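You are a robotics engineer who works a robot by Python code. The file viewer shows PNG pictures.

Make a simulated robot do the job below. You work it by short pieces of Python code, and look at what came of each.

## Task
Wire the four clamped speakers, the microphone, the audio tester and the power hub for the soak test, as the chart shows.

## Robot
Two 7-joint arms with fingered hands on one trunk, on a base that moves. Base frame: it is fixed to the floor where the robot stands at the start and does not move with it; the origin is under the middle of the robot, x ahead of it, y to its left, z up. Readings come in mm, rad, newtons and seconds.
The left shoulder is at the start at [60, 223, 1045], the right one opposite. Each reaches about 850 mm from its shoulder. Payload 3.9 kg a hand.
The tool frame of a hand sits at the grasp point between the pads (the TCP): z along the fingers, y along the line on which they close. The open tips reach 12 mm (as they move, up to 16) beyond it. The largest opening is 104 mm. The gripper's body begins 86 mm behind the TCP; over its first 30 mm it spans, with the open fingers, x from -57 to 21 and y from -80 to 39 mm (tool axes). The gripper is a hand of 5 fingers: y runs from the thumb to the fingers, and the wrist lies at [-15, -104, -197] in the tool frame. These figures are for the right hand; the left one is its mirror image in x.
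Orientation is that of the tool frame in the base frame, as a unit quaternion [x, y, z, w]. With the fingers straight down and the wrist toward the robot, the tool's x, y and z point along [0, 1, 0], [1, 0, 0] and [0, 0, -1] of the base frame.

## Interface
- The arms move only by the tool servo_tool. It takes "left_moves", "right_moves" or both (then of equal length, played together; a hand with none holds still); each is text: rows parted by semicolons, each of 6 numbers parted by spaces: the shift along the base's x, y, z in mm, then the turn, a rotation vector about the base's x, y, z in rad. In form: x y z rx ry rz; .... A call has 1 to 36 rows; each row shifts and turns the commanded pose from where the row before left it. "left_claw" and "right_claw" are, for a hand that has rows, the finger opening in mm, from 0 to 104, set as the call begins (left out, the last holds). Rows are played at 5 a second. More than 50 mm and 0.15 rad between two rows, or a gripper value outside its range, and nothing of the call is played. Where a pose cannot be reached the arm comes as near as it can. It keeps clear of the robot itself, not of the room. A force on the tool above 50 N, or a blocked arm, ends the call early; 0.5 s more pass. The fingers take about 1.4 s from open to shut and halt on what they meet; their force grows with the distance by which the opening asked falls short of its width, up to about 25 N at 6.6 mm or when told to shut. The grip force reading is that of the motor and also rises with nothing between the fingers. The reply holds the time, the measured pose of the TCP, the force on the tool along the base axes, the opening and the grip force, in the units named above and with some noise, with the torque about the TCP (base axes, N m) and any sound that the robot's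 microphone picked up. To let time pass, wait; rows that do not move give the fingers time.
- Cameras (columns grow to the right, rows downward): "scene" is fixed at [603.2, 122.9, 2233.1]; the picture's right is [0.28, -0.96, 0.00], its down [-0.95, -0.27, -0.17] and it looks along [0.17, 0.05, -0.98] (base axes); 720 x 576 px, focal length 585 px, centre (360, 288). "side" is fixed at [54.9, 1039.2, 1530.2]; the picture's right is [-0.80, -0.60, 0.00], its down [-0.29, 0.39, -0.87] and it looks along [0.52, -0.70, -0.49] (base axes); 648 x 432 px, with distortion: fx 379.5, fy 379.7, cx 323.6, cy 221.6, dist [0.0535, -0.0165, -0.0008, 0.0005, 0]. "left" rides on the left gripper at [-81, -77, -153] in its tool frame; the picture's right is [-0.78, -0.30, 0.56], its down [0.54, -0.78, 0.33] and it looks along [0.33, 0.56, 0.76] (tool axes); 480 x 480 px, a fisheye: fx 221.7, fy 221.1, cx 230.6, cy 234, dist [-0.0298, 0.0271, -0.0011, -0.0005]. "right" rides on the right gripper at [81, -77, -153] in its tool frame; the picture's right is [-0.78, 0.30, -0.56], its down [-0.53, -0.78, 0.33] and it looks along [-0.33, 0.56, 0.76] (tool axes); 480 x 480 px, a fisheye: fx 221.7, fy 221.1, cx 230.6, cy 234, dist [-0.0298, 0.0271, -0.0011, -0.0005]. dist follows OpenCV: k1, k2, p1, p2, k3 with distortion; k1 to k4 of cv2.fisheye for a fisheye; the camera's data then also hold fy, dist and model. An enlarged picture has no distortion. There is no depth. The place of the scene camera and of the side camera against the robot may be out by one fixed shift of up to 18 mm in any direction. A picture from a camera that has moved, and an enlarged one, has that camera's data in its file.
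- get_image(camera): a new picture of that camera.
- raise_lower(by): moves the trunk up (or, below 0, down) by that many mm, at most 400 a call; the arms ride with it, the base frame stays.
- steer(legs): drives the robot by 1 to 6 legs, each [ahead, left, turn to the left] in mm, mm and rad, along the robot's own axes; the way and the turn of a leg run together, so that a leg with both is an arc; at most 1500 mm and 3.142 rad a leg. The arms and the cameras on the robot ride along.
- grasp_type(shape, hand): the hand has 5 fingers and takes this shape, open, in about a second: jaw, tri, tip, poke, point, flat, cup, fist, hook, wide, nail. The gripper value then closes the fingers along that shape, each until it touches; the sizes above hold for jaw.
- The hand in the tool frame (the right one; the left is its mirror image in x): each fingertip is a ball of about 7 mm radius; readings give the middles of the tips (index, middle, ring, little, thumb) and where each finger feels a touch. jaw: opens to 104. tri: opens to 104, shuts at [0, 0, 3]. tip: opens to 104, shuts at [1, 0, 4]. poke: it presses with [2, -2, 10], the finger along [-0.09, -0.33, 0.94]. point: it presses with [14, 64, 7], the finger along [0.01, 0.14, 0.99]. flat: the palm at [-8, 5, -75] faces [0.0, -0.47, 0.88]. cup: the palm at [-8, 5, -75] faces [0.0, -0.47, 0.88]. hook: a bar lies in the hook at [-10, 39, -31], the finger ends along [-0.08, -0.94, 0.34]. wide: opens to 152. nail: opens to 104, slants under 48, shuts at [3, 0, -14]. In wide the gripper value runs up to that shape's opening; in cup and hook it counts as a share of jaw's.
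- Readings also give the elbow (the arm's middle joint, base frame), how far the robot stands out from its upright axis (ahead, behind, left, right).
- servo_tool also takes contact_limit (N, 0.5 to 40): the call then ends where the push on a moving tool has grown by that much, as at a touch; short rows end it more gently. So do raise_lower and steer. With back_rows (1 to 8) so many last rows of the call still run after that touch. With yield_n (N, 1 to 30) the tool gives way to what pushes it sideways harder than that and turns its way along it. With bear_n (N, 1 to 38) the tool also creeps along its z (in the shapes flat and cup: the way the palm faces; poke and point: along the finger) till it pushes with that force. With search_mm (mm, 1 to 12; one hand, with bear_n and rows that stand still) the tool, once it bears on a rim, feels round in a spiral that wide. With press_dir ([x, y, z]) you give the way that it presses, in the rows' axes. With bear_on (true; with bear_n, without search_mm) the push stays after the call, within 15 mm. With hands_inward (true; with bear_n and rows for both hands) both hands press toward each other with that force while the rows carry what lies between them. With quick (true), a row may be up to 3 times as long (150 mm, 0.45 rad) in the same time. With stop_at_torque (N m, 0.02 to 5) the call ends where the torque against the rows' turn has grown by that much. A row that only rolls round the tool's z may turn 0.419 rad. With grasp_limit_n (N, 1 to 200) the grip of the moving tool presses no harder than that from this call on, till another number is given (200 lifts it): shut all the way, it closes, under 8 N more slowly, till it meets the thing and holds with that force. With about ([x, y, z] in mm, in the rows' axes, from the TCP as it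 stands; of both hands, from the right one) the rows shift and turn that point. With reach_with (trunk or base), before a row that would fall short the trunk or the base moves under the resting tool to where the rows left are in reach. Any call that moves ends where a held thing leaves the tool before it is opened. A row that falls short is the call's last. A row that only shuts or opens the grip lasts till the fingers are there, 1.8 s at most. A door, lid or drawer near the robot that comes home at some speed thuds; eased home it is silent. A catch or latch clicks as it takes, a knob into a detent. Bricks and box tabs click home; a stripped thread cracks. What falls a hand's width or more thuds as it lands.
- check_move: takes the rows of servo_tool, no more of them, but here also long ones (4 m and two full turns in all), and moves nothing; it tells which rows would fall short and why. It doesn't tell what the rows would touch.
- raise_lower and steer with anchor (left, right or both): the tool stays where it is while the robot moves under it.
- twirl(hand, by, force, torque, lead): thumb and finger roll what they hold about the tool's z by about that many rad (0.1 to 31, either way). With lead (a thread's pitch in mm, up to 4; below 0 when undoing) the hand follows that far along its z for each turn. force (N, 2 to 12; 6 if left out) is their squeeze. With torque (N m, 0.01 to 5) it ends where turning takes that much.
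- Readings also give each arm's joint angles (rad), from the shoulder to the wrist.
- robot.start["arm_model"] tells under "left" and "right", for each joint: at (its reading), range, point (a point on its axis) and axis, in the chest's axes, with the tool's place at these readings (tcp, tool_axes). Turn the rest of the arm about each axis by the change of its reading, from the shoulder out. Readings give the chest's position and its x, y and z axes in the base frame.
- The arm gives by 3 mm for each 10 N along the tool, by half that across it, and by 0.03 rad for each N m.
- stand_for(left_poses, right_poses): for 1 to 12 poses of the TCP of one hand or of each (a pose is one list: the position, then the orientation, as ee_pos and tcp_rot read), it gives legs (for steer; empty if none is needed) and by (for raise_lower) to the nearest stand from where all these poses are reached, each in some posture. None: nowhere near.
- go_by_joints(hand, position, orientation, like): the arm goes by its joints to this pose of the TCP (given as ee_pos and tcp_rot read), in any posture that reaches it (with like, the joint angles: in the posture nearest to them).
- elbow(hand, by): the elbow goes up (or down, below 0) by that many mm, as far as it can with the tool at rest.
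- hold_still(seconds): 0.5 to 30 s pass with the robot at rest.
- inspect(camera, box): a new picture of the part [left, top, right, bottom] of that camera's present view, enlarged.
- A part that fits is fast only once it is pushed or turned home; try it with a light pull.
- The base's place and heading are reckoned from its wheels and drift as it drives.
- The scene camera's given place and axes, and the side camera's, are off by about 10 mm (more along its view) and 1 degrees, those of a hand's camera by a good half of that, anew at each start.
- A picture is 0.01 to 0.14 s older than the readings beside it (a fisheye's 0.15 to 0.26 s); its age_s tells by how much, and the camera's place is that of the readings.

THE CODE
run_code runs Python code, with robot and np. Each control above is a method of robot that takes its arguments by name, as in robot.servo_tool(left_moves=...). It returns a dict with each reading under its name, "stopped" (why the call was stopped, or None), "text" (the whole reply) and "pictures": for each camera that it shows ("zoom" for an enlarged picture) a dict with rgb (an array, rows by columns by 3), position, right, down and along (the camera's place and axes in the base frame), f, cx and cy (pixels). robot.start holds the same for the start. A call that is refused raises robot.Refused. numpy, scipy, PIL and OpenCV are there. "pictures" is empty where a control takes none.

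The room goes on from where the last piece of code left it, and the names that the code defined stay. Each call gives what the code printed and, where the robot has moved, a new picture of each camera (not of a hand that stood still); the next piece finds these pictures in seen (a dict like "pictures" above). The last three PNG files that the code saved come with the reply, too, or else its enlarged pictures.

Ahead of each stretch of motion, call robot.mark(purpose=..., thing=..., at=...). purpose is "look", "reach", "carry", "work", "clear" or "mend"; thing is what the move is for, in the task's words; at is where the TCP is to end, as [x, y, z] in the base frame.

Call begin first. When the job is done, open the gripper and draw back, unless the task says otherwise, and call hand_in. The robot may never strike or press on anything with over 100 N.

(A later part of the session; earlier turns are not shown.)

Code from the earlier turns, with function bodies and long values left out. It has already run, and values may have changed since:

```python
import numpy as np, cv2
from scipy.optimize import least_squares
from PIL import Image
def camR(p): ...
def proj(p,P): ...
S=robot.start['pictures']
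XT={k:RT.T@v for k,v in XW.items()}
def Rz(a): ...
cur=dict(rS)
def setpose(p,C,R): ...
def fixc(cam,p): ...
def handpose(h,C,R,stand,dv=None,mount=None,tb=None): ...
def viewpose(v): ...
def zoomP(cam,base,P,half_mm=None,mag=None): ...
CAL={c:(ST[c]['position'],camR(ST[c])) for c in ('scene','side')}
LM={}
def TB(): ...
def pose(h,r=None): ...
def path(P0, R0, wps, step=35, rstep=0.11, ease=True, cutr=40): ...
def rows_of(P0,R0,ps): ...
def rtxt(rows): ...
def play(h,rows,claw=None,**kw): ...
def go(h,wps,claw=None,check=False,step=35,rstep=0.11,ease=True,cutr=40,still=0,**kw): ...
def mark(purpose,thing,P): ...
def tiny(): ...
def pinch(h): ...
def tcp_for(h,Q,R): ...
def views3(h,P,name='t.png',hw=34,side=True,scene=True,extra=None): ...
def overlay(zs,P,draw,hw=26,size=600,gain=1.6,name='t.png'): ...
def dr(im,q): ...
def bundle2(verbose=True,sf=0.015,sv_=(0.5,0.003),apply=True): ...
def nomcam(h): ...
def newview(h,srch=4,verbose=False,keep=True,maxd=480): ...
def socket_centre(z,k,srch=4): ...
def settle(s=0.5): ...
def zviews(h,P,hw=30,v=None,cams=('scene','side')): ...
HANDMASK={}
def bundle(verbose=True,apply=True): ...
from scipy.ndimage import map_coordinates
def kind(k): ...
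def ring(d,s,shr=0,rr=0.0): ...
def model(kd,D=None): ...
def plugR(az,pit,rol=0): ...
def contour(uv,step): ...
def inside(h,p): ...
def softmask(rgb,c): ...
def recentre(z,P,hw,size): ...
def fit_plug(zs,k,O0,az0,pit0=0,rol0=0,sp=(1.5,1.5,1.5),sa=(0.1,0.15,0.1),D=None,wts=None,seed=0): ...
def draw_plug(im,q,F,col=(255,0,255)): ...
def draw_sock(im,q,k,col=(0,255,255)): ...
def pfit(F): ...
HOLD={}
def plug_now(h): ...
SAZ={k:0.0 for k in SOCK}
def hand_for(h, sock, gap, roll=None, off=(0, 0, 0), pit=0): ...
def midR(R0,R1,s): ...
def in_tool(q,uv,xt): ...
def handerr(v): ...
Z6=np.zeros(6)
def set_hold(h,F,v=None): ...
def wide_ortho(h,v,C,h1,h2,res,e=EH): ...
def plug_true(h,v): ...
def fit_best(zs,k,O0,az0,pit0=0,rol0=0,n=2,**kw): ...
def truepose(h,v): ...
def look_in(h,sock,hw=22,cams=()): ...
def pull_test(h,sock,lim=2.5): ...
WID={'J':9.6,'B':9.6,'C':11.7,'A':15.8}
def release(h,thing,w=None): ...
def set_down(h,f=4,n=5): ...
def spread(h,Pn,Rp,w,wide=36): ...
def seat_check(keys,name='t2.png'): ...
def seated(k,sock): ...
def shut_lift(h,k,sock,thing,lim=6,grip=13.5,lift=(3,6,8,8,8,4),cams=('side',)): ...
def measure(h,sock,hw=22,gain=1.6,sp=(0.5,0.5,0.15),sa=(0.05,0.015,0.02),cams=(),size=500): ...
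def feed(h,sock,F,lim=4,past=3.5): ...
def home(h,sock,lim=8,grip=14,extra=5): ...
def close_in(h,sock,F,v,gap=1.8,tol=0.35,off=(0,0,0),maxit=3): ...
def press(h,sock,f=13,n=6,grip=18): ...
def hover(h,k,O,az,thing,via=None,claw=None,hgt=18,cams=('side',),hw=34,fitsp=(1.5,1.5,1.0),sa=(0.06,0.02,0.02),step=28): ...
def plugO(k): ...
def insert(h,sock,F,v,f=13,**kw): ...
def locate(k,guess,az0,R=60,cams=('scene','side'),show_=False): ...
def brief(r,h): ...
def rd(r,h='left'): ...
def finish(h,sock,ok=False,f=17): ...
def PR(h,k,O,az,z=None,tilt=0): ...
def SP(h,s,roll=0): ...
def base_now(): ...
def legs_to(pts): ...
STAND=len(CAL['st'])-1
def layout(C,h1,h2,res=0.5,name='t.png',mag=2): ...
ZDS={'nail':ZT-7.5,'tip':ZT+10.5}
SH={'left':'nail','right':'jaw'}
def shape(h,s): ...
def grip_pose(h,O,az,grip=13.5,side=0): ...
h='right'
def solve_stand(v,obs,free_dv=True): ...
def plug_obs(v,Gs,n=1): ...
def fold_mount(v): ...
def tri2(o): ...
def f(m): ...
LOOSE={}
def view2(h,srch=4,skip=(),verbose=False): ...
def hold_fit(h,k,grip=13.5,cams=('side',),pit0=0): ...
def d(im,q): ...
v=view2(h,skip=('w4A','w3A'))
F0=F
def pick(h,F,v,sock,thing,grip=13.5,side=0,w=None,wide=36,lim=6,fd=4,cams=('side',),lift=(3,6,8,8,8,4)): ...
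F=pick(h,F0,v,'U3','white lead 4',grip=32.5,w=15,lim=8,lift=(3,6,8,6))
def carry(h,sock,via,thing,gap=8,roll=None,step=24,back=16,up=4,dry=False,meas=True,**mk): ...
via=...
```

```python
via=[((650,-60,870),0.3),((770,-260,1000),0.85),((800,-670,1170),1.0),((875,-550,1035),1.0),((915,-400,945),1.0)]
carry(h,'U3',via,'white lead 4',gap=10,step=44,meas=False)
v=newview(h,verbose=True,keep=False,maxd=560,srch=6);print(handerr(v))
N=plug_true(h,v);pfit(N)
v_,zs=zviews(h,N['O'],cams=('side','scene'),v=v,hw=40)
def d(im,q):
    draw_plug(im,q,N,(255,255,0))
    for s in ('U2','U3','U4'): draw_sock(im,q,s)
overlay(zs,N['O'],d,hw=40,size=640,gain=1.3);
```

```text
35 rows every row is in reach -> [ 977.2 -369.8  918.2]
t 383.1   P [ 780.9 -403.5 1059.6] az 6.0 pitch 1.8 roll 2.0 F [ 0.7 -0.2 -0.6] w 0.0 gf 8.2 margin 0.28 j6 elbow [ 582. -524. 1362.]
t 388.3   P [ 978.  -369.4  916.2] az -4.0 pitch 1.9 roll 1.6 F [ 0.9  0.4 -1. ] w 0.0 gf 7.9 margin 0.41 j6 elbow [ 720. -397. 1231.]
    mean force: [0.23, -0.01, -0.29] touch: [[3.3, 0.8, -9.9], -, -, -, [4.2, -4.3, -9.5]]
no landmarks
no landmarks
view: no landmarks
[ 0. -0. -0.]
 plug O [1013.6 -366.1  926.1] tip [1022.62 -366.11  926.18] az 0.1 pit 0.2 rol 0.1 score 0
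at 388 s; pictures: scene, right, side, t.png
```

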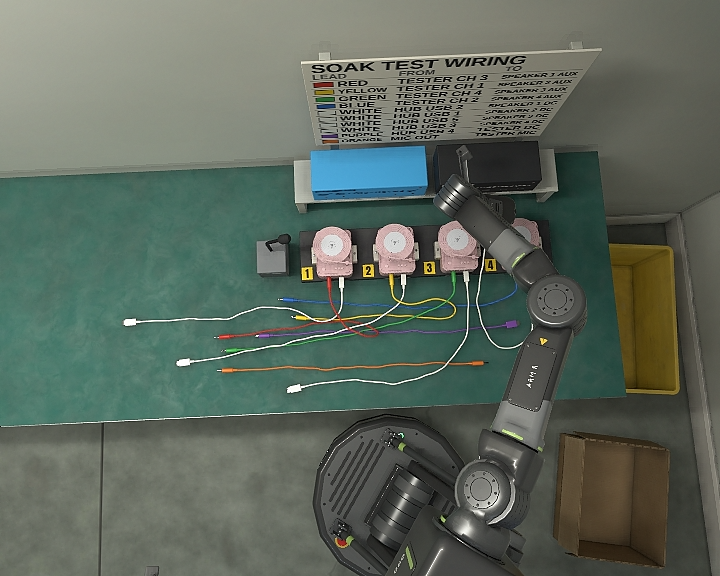

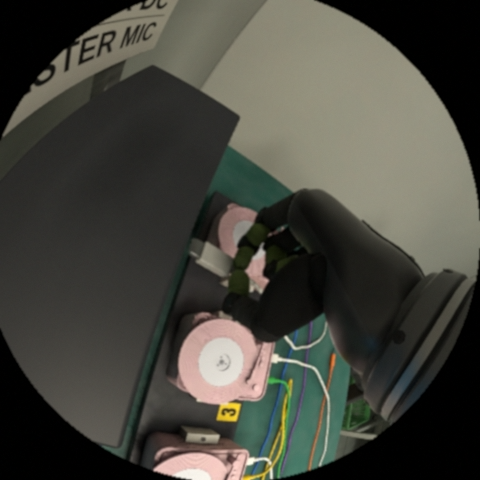

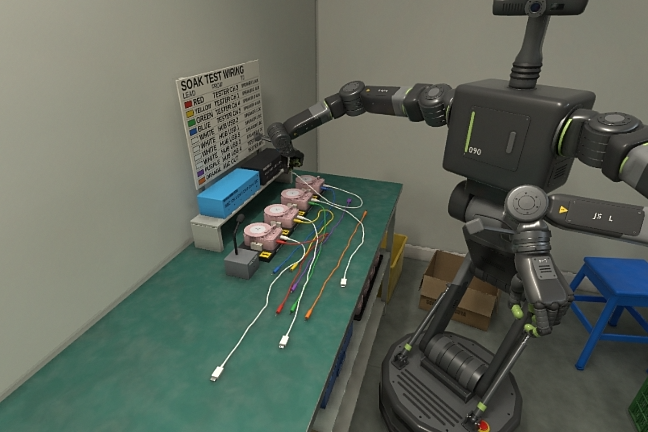

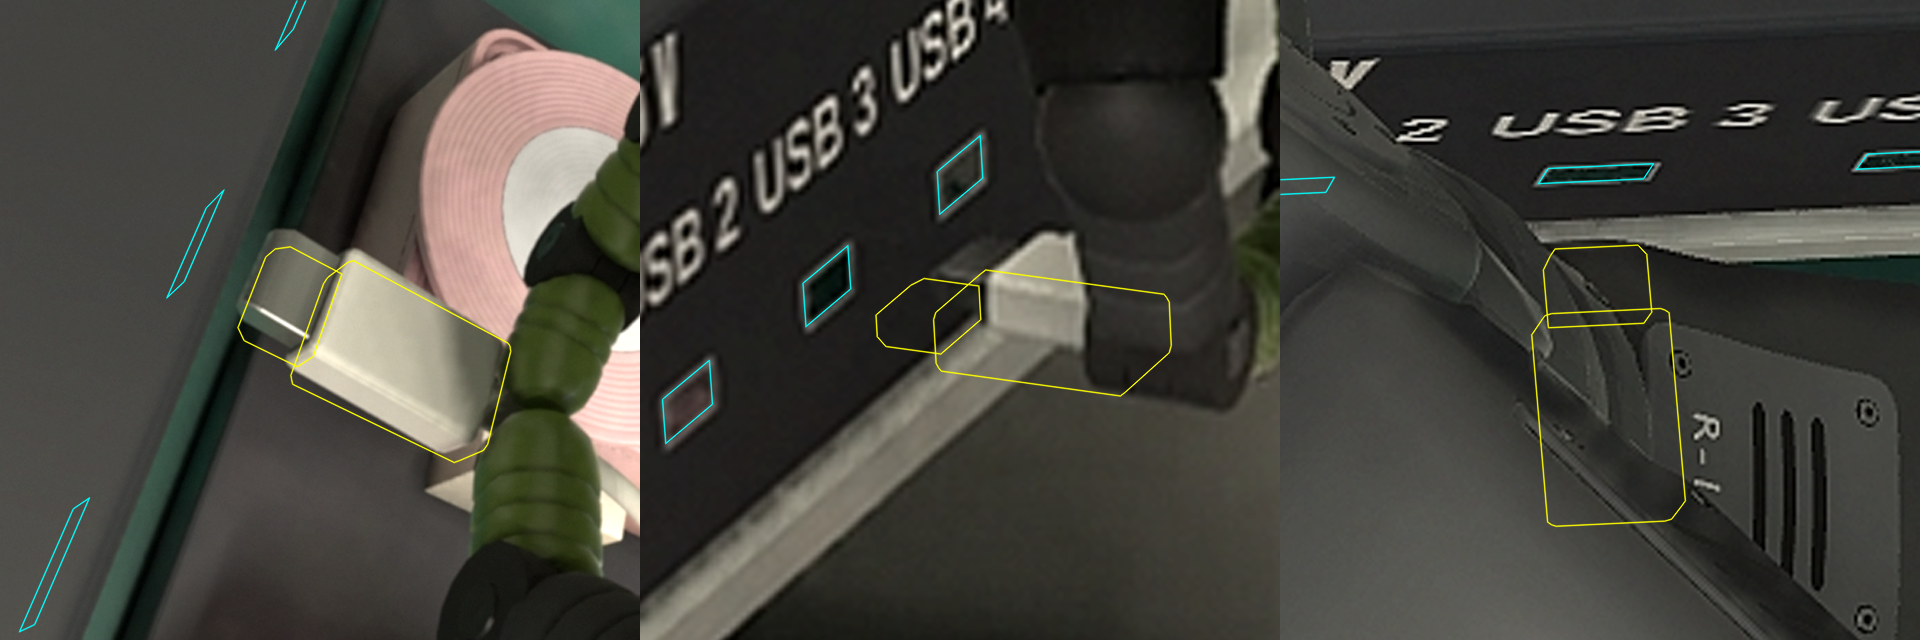

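```python
HM0=HANDMASK['right'].copy()
v=newview(h,verbose=True,keep=False,maxd=560,srch=16);print(handerr(v))
p=dict(v['pic']);setpose(p,*viewpose(v));im=cv2.resize(v['pic']['rgb'],None,fx=2,fy=2,interpolation=cv2.INTER_CUBIC);im=np.clip(im*1.4,0,255).astype(np.uint8)
cs,_=cv2.findContours(HANDMASK['right'].astype(np.uint8),cv2.RETR_EXTERNAL,cv2.CHAIN_APPROX_SIMPLE)
cv2.drawContours(im,[c*2 for c in cs],-1,(255,0,0),1)
for n in LM:
    u=proj(p,XT[n])[0]*2+0.5
    if 0<u[0]<960 and 0<u[1]<960: cv2.circle(im,(int(u[0]),int(u[1])),3,(0,255,0) if n in v['obs'] else (255,0,255),-1)
Image.fromarray(im).save('t.png')
print({n:(LM[n]['h'],LM[n]['res'],LM[n]['cam']) for n in ('Ld3','Lk3','Lb3','Ln3','Lc3a')})
```

```text
view n 6 dv [ 6.3 -3.4  0.8 -0.2  1.8  0.9] res med 0.23 max 0.36 ['Ln3', 'Ld3', 'Lk3', 'Lc3a', 'Lc3c', 'Lc3d']
[-4.036 -4.563  4.155]
{'Ld3': ((29, 29), 0.35, 'scene'), 'Lk3': ((6.5, 6.5), 0.2, 'scene'), 'Lb3': ((13, 5), 0.2, 'scene'), 'Ln3': ((15, 17), 0.25, 'scene'), 'Lc3a': ((3.5, 3.5), 0.15, 'scene')}
at 388 s; pictures: t.png
```

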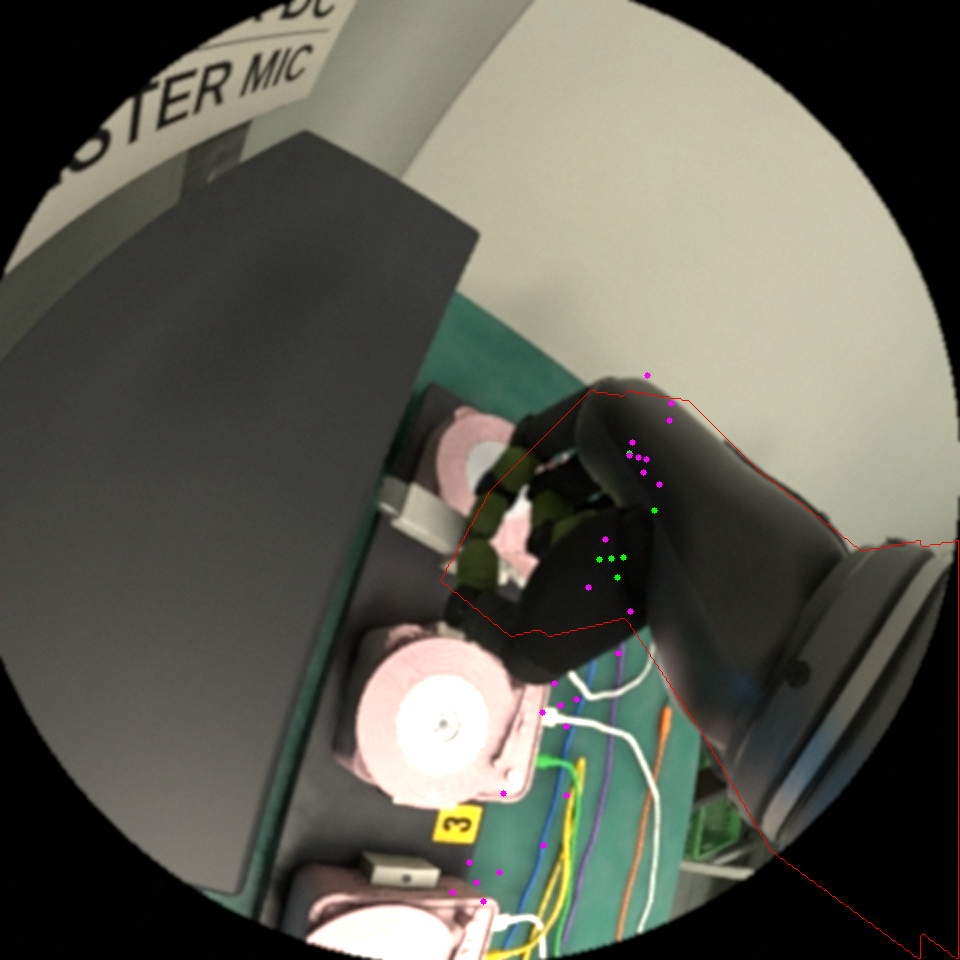

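```python
def turn_stand(dl,about):
    s=CAL['st'][STAND];c=np.r_[about[:2],0];t=c+Rz(dl)@(np.r_[s[:2],0]-c);CAL['st'][STAND]=np.r_[t[:2],s[2]+dl]
turn_stand(-0.0105,(577,-8))
v=newview(h,verbose=True,keep=False,maxd=560,srch=6);print(handerr(v),base_now())
p=setpose(dict(v['pic']),*viewpose(v));print(type(p))
im=cv2.resize(v['pic']['rgb'],None,fx=2,fy=2,interpolation=cv2.INTER_CUBIC);im=np.clip(im*1.2,0,255).astype(np.uint8)
for n in LM:
    u=proj(p,XT[n])[0]*2+0.5
    if 0<u[0]<960 and 0<u[1]<960: cv2.circle(im,(int(u[0]),int(u[1])),3,(0,255,0) if n in v['obs'] else (255,0,255),-1)
for Y in np.arange(-500,-230,20):
    u=proj(p,np.array([1032,Y,977.5]))[0]*2+0.5;cv2.circle(im,(int(u[0]),int(u[1])),2,(255,255,0),-1)
Image.fromarray(im).save('t2.png')
N=plug_true(h,v);pfit(N)
v_,zs=zviews(h,N['O'],cams=('side',),v=v,hw=40)
F=fit_best(zs,'w4A',N['O'],N['az'],N['pit'],N['rol'],n=3,sp=(1.5,1.5,1.5),sa=(0.08,0.08,0.08),piv=32);pfit(F);print(F['tip']-XT['U3'])
def d(im,q):
    draw_plug(im,q,N,(255,255,0));draw_plug(im,q,F)
    for s in ('U2','U3','U4'): draw_sock(im,q,s)
overlay(zs,N['O'],d,hw=32,size=900,gain=1.5);
```

```text
view n 6 dv [ 2.1 -1.  -0.  -2.1  2.8 -5. ] res med 0.18 max 0.23 ['Ln3', 'Ld3', 'Lk3', 'Lc3a', 'Lc3c', 'Lc3d']
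[-1.838 -1.053  1.778] [ 228.199 -139.924    0.988]
<class 'dict'>
 plug O [1008.  -371.7  927.7] tip [1016.97 -371.74  927.74] az -0.4 pit -0.1 rol 0.2 score 0
 plug O [1009.5 -372.6  929.6] tip [1018.52 -373.04  930.1 ] az -2.8 pit 3.2 rol 2.2 score 63
[-13.475  -6.325   2.044]
at 388 s; pictures: t2.png, t.png
```

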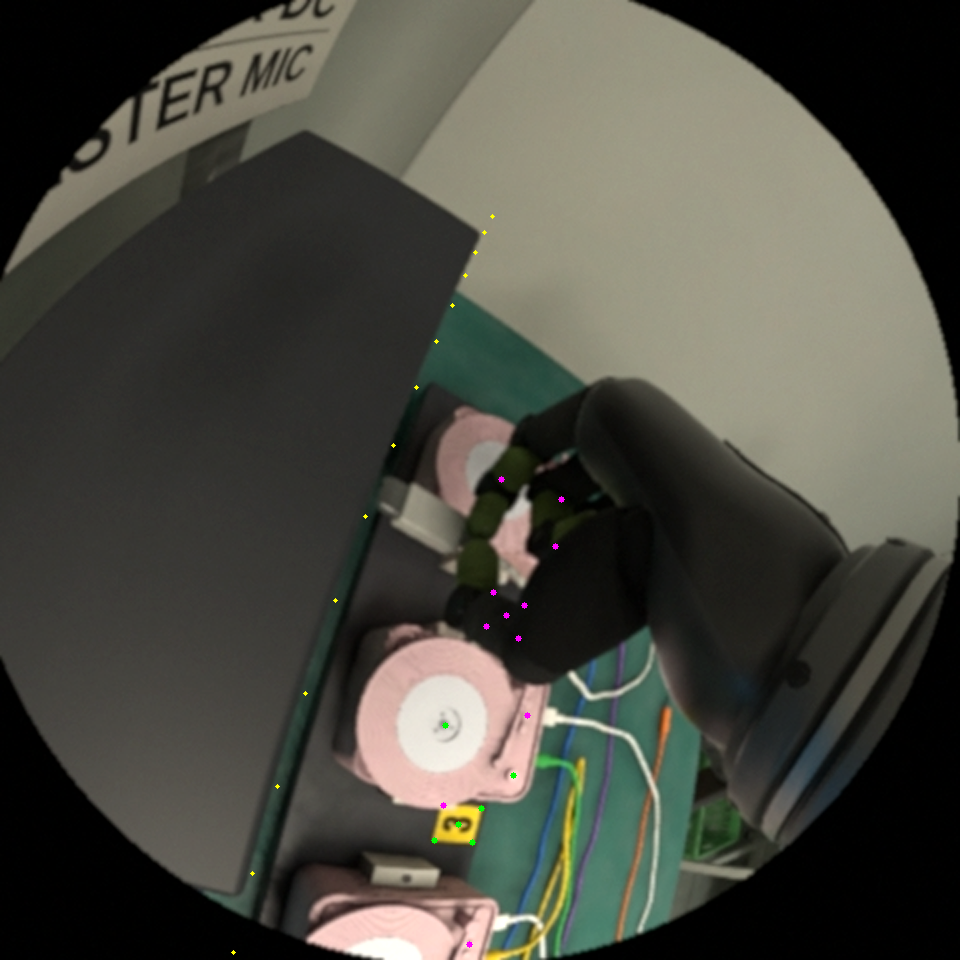

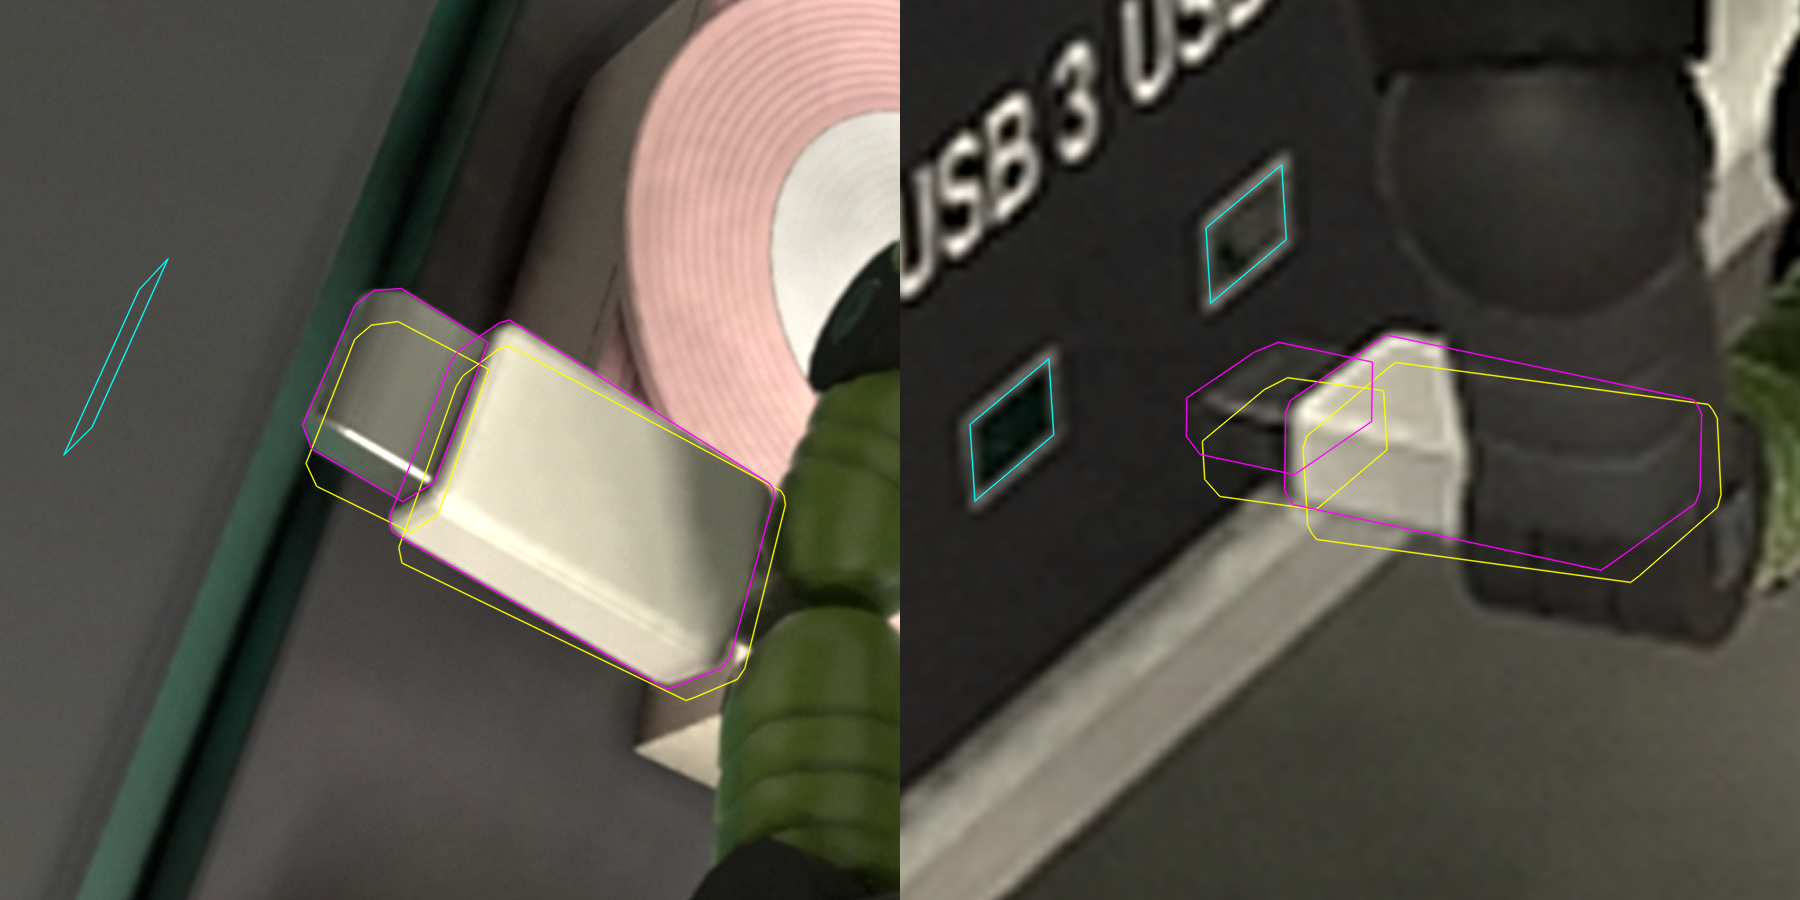

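```python
BOX={'hub':dict(X0=1032.,X1=1126.,Yl=-255.,Yr=-478.,zt=977.3,zb=906.),'tes':dict(X0=1032.,X1=1126.,Yl=31.9,Yr=-225.4,zt=977.3,zb=906.)}
def draw_box(im,q,B,col=(255,255,0)):
    c=lambda i,j,k:np.array([B['X%d'%i],B['Yl' if j==0 else 'Yr'],B['zt' if k else 'zb']])
    for a,b in [((0,0,1),(0,1,1)),((1,0,1),(1,1,1)),((0,0,1),(1,0,1)),((0,1,1),(1,1,1)),((0,0,0),(0,0,1)),((0,1,0),(0,1,1)),((0,0,0),(0,1,0))]:
        for s in np.linspace(0,1,int(np.linalg.norm(c(*a)-c(*b))/1.5)):
            P=c(*a)*(1-s)+c(*b)*s
            if (P-q['position'])@q['along']<=10: continue
            u=proj(q,P)[0]
            if 0<=u[0]<im.shape[1] and 0<=u[1]<im.shape[0]: cv2.circle(im,(int(round(u[0])),int(round(u[1]))),1,col,-1)
def corner_tiles(cam,pts,base=None,hw=14,size=320,gain=1.6):
    out=[]
    for P in pts:
        try:
            if cam in('scene','side'): z=fixc(cam,zoomP(cam,fixc(cam,S[cam]),P,mag=6))
            else: z=zviews(cam,P,cams=(),v=base,hw=hw+4)[1][0]
            q=recentre(z,P,hw,size);im=np.clip(255*(q['rgb']/255.)**(1/gain),0,255).astype(np.uint8)
            for B in BOX.values(): draw_box(im,q,B)
        except Exception as e: im=np.zeros((size,size,3),np.uint8)
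        out.append(im)
    return np.hstack(out)
def corners(B): return [np.array([B[x],B[y],B['zt']]) for x,y in (('X0','Yl'),('X0','Yr'),('X1','Yl'),('X1','Yr'))]
pts=corners(BOX['hub'])+corners(BOX['tes'])[:2]
Image.fromarray(np.vstack([corner_tiles('scene',pts),corner_tiles('side',pts),corner_tiles('right',pts,v)])).save('t.png')
```

```text
at 388 s; pictures: t.png
```

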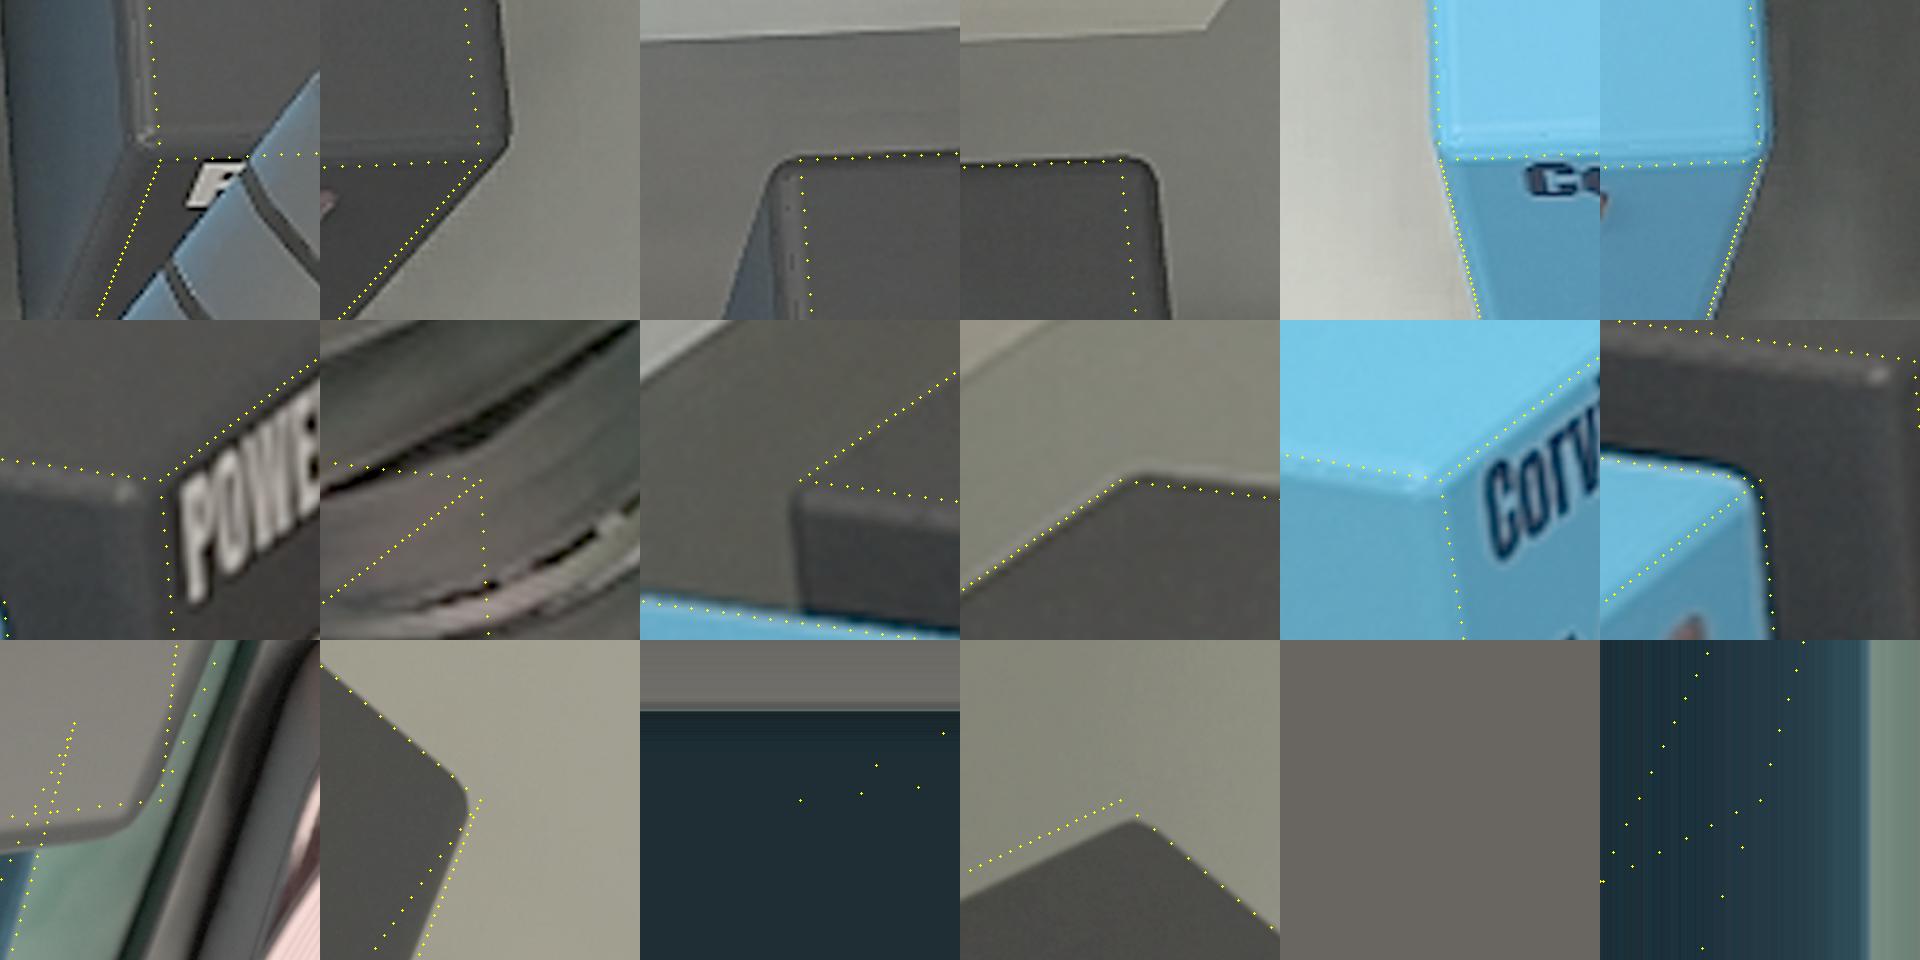

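```python
BOX['hub'].update(Yl=-252.5,Yr=-481.,r=2.5,zt=978.);BOX['tes'].update(Yl=32.,Yr=-226.,r=2.5,zt=978.)
def box_edges(B):
    r=B['r'];x=(B['X0']+r,B['X1']-r);y=(B['Yl']-r,B['Yr']+r);zt=B['zt']-r;zb=B['zb']+8;E={}
    ex,ey,ez=np.eye(3)
    E['F']=(np.array([x[0],y[0],zt]),np.array([x[0],y[1],zt]),-ex,ez);E['B']=(np.array([x[1],y[0],zt]),np.array([x[1],y[1],zt]),ex,ez)
    E['L']=(np.array([x[0],y[0],zt]),np.array([x[1],y[0],zt]),ey,ez);E['R']=(np.array([x[0],y[1],zt]),np.array([x[1],y[1],zt]),-ey,ez)
    E['FL']=(np.array([x[0],y[0],zb]),np.array([x[0],y[0],zt]),-ex,ey);E['FR']=(np.array([x[0],y[1],zb]),np.array([x[0],y[1],zt]),-ex,-ey)
    E['BL']=(np.array([x[1],y[0],zb]),np.array([x[1],y[0],zt]),ex,ey)
    return E
def edge_res(B,e,C,dw):
    a,b,n1,n2=box_edges(B)[e];d=(b-a)/np.linalg.norm(b-a);n=np.cross(dw,d);n/=np.linalg.norm(n);n*=np.sign(n@(n1+n2))
    return (C-a)@n-B['r']
def edge_obs(cam,v=None,srch=2.5,stepmm=30,maxd=300,mincon=10,only=None):
    if v is None: base=fixc(cam,S[cam])
    else: base=setpose(dict(v['pic']),*viewpose(v))
    C=base['position'];Rc=camR(base);out=[];zc=[]
    for bn,B in BOX.items():
        for e,(a,b,n1,n2) in box_edges(B).items():
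            if only and (bn,e) not in only: continue
            if ((C-a)@n1>B['r'])==((C-a)@n2>B['r']): continue
            if v is not None and len(e)==2: continue
            L_=np.linalg.norm(b-a);d=(b-a)/L_
            for s in np.linspace(9,L_-9,max(2,int(L_/stepmm)+1)):
                c=a+d*s;w=c-C;dist=np.linalg.norm(w);n=np.cross(w,d);n/=np.linalg.norm(n);n*=np.sign(n@(n1+n2));P=c+B['r']*n
                if v is not None and (dist>maxd or (Rc@w)[2]/dist<0.52): continue
                z=None
                for zz in zc:
                    if (P-zz['position'])@zz['along']>0:
                        u=proj(zz,np.array([P+d*7,P-d*7,P+n*(srch+1),P-n*(srch+1)]))
                        if (u>4).all() and (u[:,0]<zz['rgb'].shape[1]-4).all() and (u[:,1]<zz['rgb'].shape[0]-4).all(): z=zz;break
                if z is None:
                    try: z=fixc(cam,zoomP(cam,base,P,mag=6)) if v is None else zviews(cam,P,cams=(),v=v,hw=max(25,dist*0.22))[1][0]
                    except Exception as ex: continue
                    zc.append(z)
                ts=np.arange(-srch-0.6,srch+0.61,0.05);ss=np.linspace(-5,5,21)
                G=P+ts[:,None,None]*n+ss[None,:,None]*d;u=proj(z,G.reshape(-1,3))
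                if u.min()<1 or u[:,0].max()>z['rgb'].shape[1]-2 or u[:,1].max()>z['rgb'].shape[0]-2: continue
                I=np.stack([map_coordinates(z['rgb'][...,i].astype(float),[u[:,1],u[:,0]],order=1) for i in range(3)],-1).reshape(len(ts),len(ss),3).mean(1)
                k=8 if v is None else 5;g=np.linalg.norm(I[2*k:]-I[:-2*k],axis=1);j=np.argmax(g)
                if j<2 or j>len(g)-3 or g[j]<mincon: continue
                lo=j;hi=j
                while lo>0 and g[lo-1]>0.6*g[j]: lo-=1
                while hi<len(g)-1 and g[hi+1]>0.6*g[j]: hi+=1
                t=np.average(ts[k:-k][lo:hi+1],weights=g[lo:hi+1]-0.6*g[j]+1e-9);dw=P+n*t-C;dw/=np.linalg.norm(dw)
                out.append(dict(b=bn,e=e,d=Rc@dw,t=t,con=g[j],s=s,dist=dist))
    return out
EO={c:edge_obs(c,srch=2.0) for c in ('scene','side')};EO['right']=edge_obs('right',v,srch=3.5)
for c,o in EO.items():
    print(c)
    for key in sorted({(x['b'],x['e']) for x in o}): print('  ',key,[(round(x['t'],2),int(x['con'])) for x in o if (x['b'],x['e'])==key])
tiny()
```

```text
scene
   ('hub', 'B') [(np.float64(1.02), 79), (np.float64(1.03), 63), (np.float64(1.01), 63), (np.float64(1.02), 58), (np.float64(0.99), 49), (np.float64(0.96), 47), (np.float64(1.0), 38), (np.float64(1.03), 93)]
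   ('hub', 'BL') [(np.float64(0.91), 76), (np.float64(0.85), 50), (np.float64(0.86), 49)]
   ('hub', 'FR') [(np.float64(-0.21), 99), (np.float64(-0.17), 101)]
   ('hub', 'R') [(np.float64(0.42), 97), (np.float64(0.4), 92), (np.float64(0.39), 85)]
   ('tes', 'B') [(np.float64(0.89), 64), (np.float64(0.81), 61), (np.float64(0.73), 55), (np.float64(0.86), 70), (np.float64(0.92), 75), (np.float64(0.96), 103), (np.float64(0.99), 110), (np.float64(0.98), 96), (np.float64(0.92), 91)]
   ('tes', 'FL') [(np.float64(0.62), 87), (np.float64(0.61), 84), (np.float64(0.59), 96)]
   ('tes', 'FR') [(np.float64(0.45), 56), (np.float64(0.48), 79), (np.float64(0.55), 76)]
   ('tes', 'L') [(np.float64(0.73), 73), (np.float64(0.72), 71), (np.float64(0.82), 92)]
   ('tes', 'R') [(np.float64(0.43), 98), (np.float64(0.35), 104), (np.float64(0.13), 77)]
side
   ('hub', 'B') [(np.float64(0.52), 11), (np.float64(0.53), 15), (np.float64(0.62), 22), (np.float64(0.73), 30), (np.float64(0.73), 37), (np.float64(0.79), 68), (np.float64(0.75), 70)]
   ('hub', 'BL') [(np.float64(1.28), 20)]
   ('hub', 'R') [(np.float64(0.18), 23), (np.float64(0.23), 69)]
   ('tes', 'B') [(np.float64(0.95), 86), (np.float64(0.92), 122), (np.float64(0.93), 85), (np.float64(0.95), 105), (np.float64(0.91), 106), (np.float64(0.9), 120), (np.float64(0.93), 128), (np.float64(0.95), 115), (np.float64(0.9), 114)]
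   ('tes', 'BL') [(np.float64(1.44), 35), (np.float64(1.42), 34), (np.float64(1.42), 35)]
   ('tes', 'FR') [(np.float64(-0.23), 97), (np.float64(-0.2), 109), (np.float64(-0.23), 92)]
   ('tes', 'R') [(np.float64(0.53), 171), (np.float64(0.56), 168), (np.float64(0.53), 119)]
right
   ('hub', 'B') [(np.float64(-0.51), 21), (np.float64(-0.48), 22), (np.float64(-0.58), 13), (np.float64(-0.48), 50), (np.float64(-0.46), 47)]
   ('hub', 'F') [(np.float64(1.52), 50), (np.float64(1.63), 55), (np.float64(2.51), 18), (np.float64(-0.27), 15), (np.float64(-0.26), 28), (np.float64(-0.21), 111), (np.float64(-0.21), 111)]
   ('hub', 'R') [(np.float64(-0.98), 119), (np.float64(-0.97), 87), (np.float64(-1.04), 40)]
at 388 s; pictures: t.png
```

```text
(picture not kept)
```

```python
def setbox(x):
    BOX['hub'].update(X0=x[5],X1=x[0],Yl=-366.7+x[1],Yr=-366.7-x[1],zt=x[3],r=x[4]);BOX['tes'].update(X0=x[5],X1=x[0],Yl=-97+x[2],Yr=-97-x[2],zt=x[3],r=x[4])
def view_res(v,dv,sl=0.25,se=0.15):
    C_,R_=handpose(v['h'],v['C'],v['R'],v['stand'],dv=dv);out=[]
    for n,d in v['obs'].items():
        e=R_@(XT[n]-C_);out+=list(np.cross(e,d)/sl)
    for o in v.get('eo',[]): out.append(edge_res(BOX[o['b']],o['e'],C_,R_.T@o['d'])/(se*1.5))
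    return np.array(out)
v['eo']=EO['right']
def f(x):
    setbox(x[:6]);out=[]
    for c in ('scene','side'):
        b=fixc(c,S[c]);out+=[edge_res(BOX[o['b']],o['e'],b['position'],camR(b).T@o['d'])/0.4 for o in EO[c]]
    return np.r_[out,view_res(v,x[6:]),x[6:9]/4,x[9:]/0.01,(x[5]-1032)/0.1]
s=least_squares(f,np.r_[1127,114.5,129.5,978,2.5,1032,v['dv']],loss='cauchy',f_scale=2,x_scale=[1]*9+[.003]*3);rr=f(s.x)
print(s.x,np.sqrt(np.diag(np.linalg.inv(s.jac.T@s.jac))));print(rr.round(1))
v['dv']=s.x[6:].copy();print(handerr(v))
N=plug_true(h,v);pfit(N)
v_,zs=zviews(h,N['O'],cams=('side',),v=v,hw=40)
F=fit_best(zs,'w4A',N['O'],N['az'],N['pit'],N['rol'],n=3,sp=(1.5,1.5,1.5),sa=(0.08,0.08,0.08),piv=32);pfit(F);print(F['tip']-XT['U3'])
def d(im,q):
    draw_plug(im,q,F)
    for s in ('U2','U3','U4'): draw_sock(im,q,s)
overlay(zs,N['O'],d,hw=28,size=900,gain=1.8);
```

```text
[1127.218  114.94   129.786  978.556    3.569 1032.075    2.208   -1.612   -1.197   -0.001    0.004   -0.003] [0.199 0.213 0.169 0.217 0.629 0.118 0.694 0.527 0.242 0.002 0.004 0.001]
[ 0.   0.  -0.   0.  -0.1 -0.1 -0.   0.  -0.2 -0.3 -0.3 -0.4 -0.3  0.3  0.1  0.1 -0.3 -0.5 -0.7 -0.4 -0.2 -0.1 -0.  -0.1 -0.2 -0.1 -0.1  0.2 -0.7 -0.9 -1.5
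  0.2  0.1  0.1  0.2  0.2  0.4 -0.5 -0.5 -0.3 -0.  -0.   0.1  0.  -0.6 -0.5  0.6  0.5  0.4  0.5  0.5  0.4  0.4  0.5  0.5  0.4  0.1  0.2  0.1 -0.4 -0.3 -0.4
  1.1  1.   1.   0.2 -0.3  0.3 -0.   0.2 -0.1 -0.8  0.4 -0.3 -0.1 -1.   1.1 -0.3  0.   0.   0.3  0.4 -0.4  5.7  6.7 11.  -1.3 -1.  -0.5 -0.2 -0.4 -0.3 -0.7
 -0.1 -0.   0.3  0.5  0.3  0.6 -0.4 -0.3 -0.1  0.4 -0.3  0.8]
[-1.302 -1.132  3.104]
 plug O [1008.5 -371.8  929.1] tip [1017.51 -371.89  929.07] az -0.5 pit -0.1 rol 0.0 score 0
 plug O [1009.6 -373.6  929.2] tip [1018.59 -374.26  929.42] az -3.9 pit 1.2 rol -1.1 score 70
[-13.404  -7.541   1.363]
at 388 s; pictures: t.png
```

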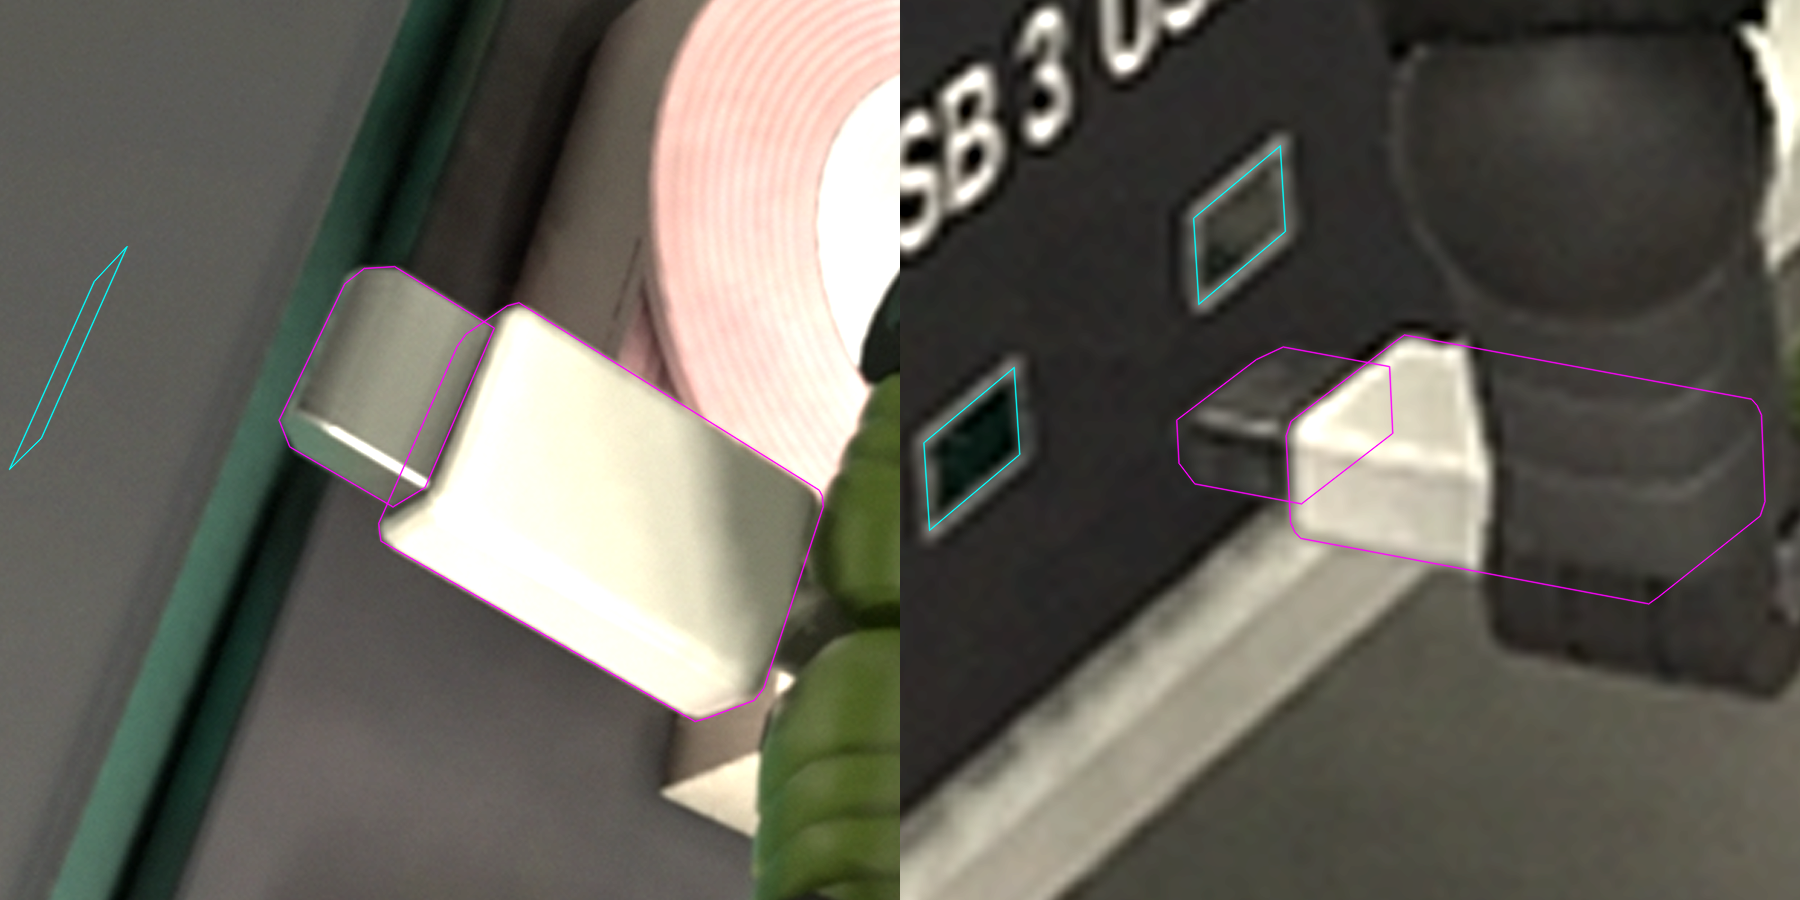

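```python
DV0={'right':v['dv'].copy(),'left':np.zeros(6)}
def solve_view(v,sp=1.5,sr=0.004):
    d0=DV0[v['h']];f=lambda x:np.r_[view_res(v,x),(x[:3]-d0[:3])/sp,(x[3:]-d0[3:])/sr]
    s=least_squares(f,v['dv'],loss='cauchy',f_scale=1.5,x_scale=[1]*3+[.003]*3);v['dv']=s.x.copy();return s
def uview(h,srch=6,es=2.0,sp=1.5,sr=0.004):
    v=newview(h,srch=srch,keep=False,maxd=560,verbose=False);v['dv']=DV0[h].copy();v['eo']=[]
    if len(v['obs'])>2: solve_view(v,sp,sr)
    v['eo']=edge_obs(h,v,srch=es,stepmm=36);solve_view(v,sp,sr)
    if es>1.2 and np.median(np.abs([o['t'] for o in v['eo']]+[0]))>0.6:
        v['eo']=edge_obs(h,v,srch=0.9,stepmm=36)
    s=solve_view(v,sp,sr);rr=view_res(v,v['dv']);ne=len(v['eo'])
    print(' uview lm',len(v['obs']),'edges',''.join(o['e'] for o in v['eo']),'dv',(v['dv']*[1,1,1,1e3,1e3,1e3]).round(1),'bad',int((np.abs(rr)>2.5).sum()),'sd',np.sqrt(np.diag(np.linalg.inv(s.jac.T@s.jac)))[:3].round(1))
    DV0[h]=0.5*DV0[h]+0.5*v['dv'];return v
def anyview(h):
    return uview(h) if pose(h)[0][0]>940 else view2(h)
def refit(h,sock,v=None,cams=('side',),sp=(0.8,0.8,0.6),sa=(0.05,0.04,0.03),show_=True,hw=24,n=2):
    v=anyview(h) if v is None else v;N=plug_true(h,v);th=HOLD[h].get('thing','plug')
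    v,zs=zviews(h,N['O'],cams=cams,v=v,hw=36)
    F=fit_best(zs,N['k'],N['O'],N['az'],N['pit'],N['rol'],n=n,sp=sp,sa=sa,D=N['D'],piv=abs(HOLD[h]['o'][0])-3.5)
    print(' moved in hand',(F['tip']-N['tip']).round(1),'| tip-socket',(F['tip']-XT[sock]).round(2),'az %.1f pit %.1f rol %.1f'%tuple(np.degrees([F['az'],F['pit'],F['rol']])),'score %.0f'%F['score'])
    if show_:
        def d(im,q): draw_plug(im,q,F);draw_sock(im,q,sock)
        overlay(zs,F['O']-F['R'][:,0]*4,d,hw=hw,gain=1.6,size=700)
    return F,v
def align(h,sock,F,v,gap=3.0,off=(0,0,0),turn=True):
    th=HOLD[h].get('thing','plug');set_hold(h,F,v);HOLD[h]['thing']=th
    A=TB()[0];a=plugR(SAZ[sock],0)[:,0];e=F['tip']-XT[sock]-np.array(off);g=-(e@a);lat=e+a*g
    d=a*max(g-gap,0)-lat;rv=np.zeros(3)
    if turn:
        rv=np.cross(F['R'][:,0],a)
        if kind(F['k']) in 'AC': rv=rv-a*F['rol']*(1 if abs(F['rol'])>0.025 else 0)
        if np.linalg.norm(rv)<0.025: rv*=0
    n=max(1,int(np.ceil(np.linalg.norm(d)/4)));d=d-np.cross(rv,F['tip']-truepose(h,v)[0])
    mark('work',th,pose(h)[0]+d+a*(gap+F['D']['ml']))
    play(h,[np.r_[A.T@d,A.T@rv]/n]*n+[Z6]*3)
align(h,'U3',F,v,gap=3.0)
F,v=refit(h,'U3')
```

```text
t 389.8   P [ 984.  -370.   916.8] az -0.8 pitch 0.5 roll 1.7 F [-0.6 -0.3 -0.2] w 0.0 gf 8.1 margin 0.43 j6 elbow [ 720. -390. 1227.]
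view n 5 dv [ 1.2 -0.5 -0.1 -2.   2.6 -3.5] res med 0.14 max 0.23 
 uview lm 5 edges FFFFFFFBBBBLRRR dv [ 1.6 -1.  -1.4  0.1  1.1 -3.1] bad 1 sd [0.4 0.5 0.2]
 moved in hand [-0.9  0.8  1.5] | tip-socket [-3.9   0.96  1.  ] az 0.9 pit 1.4 rol -0.3 score 51
at 390 s; pictures: scene, right, side, t.png
```

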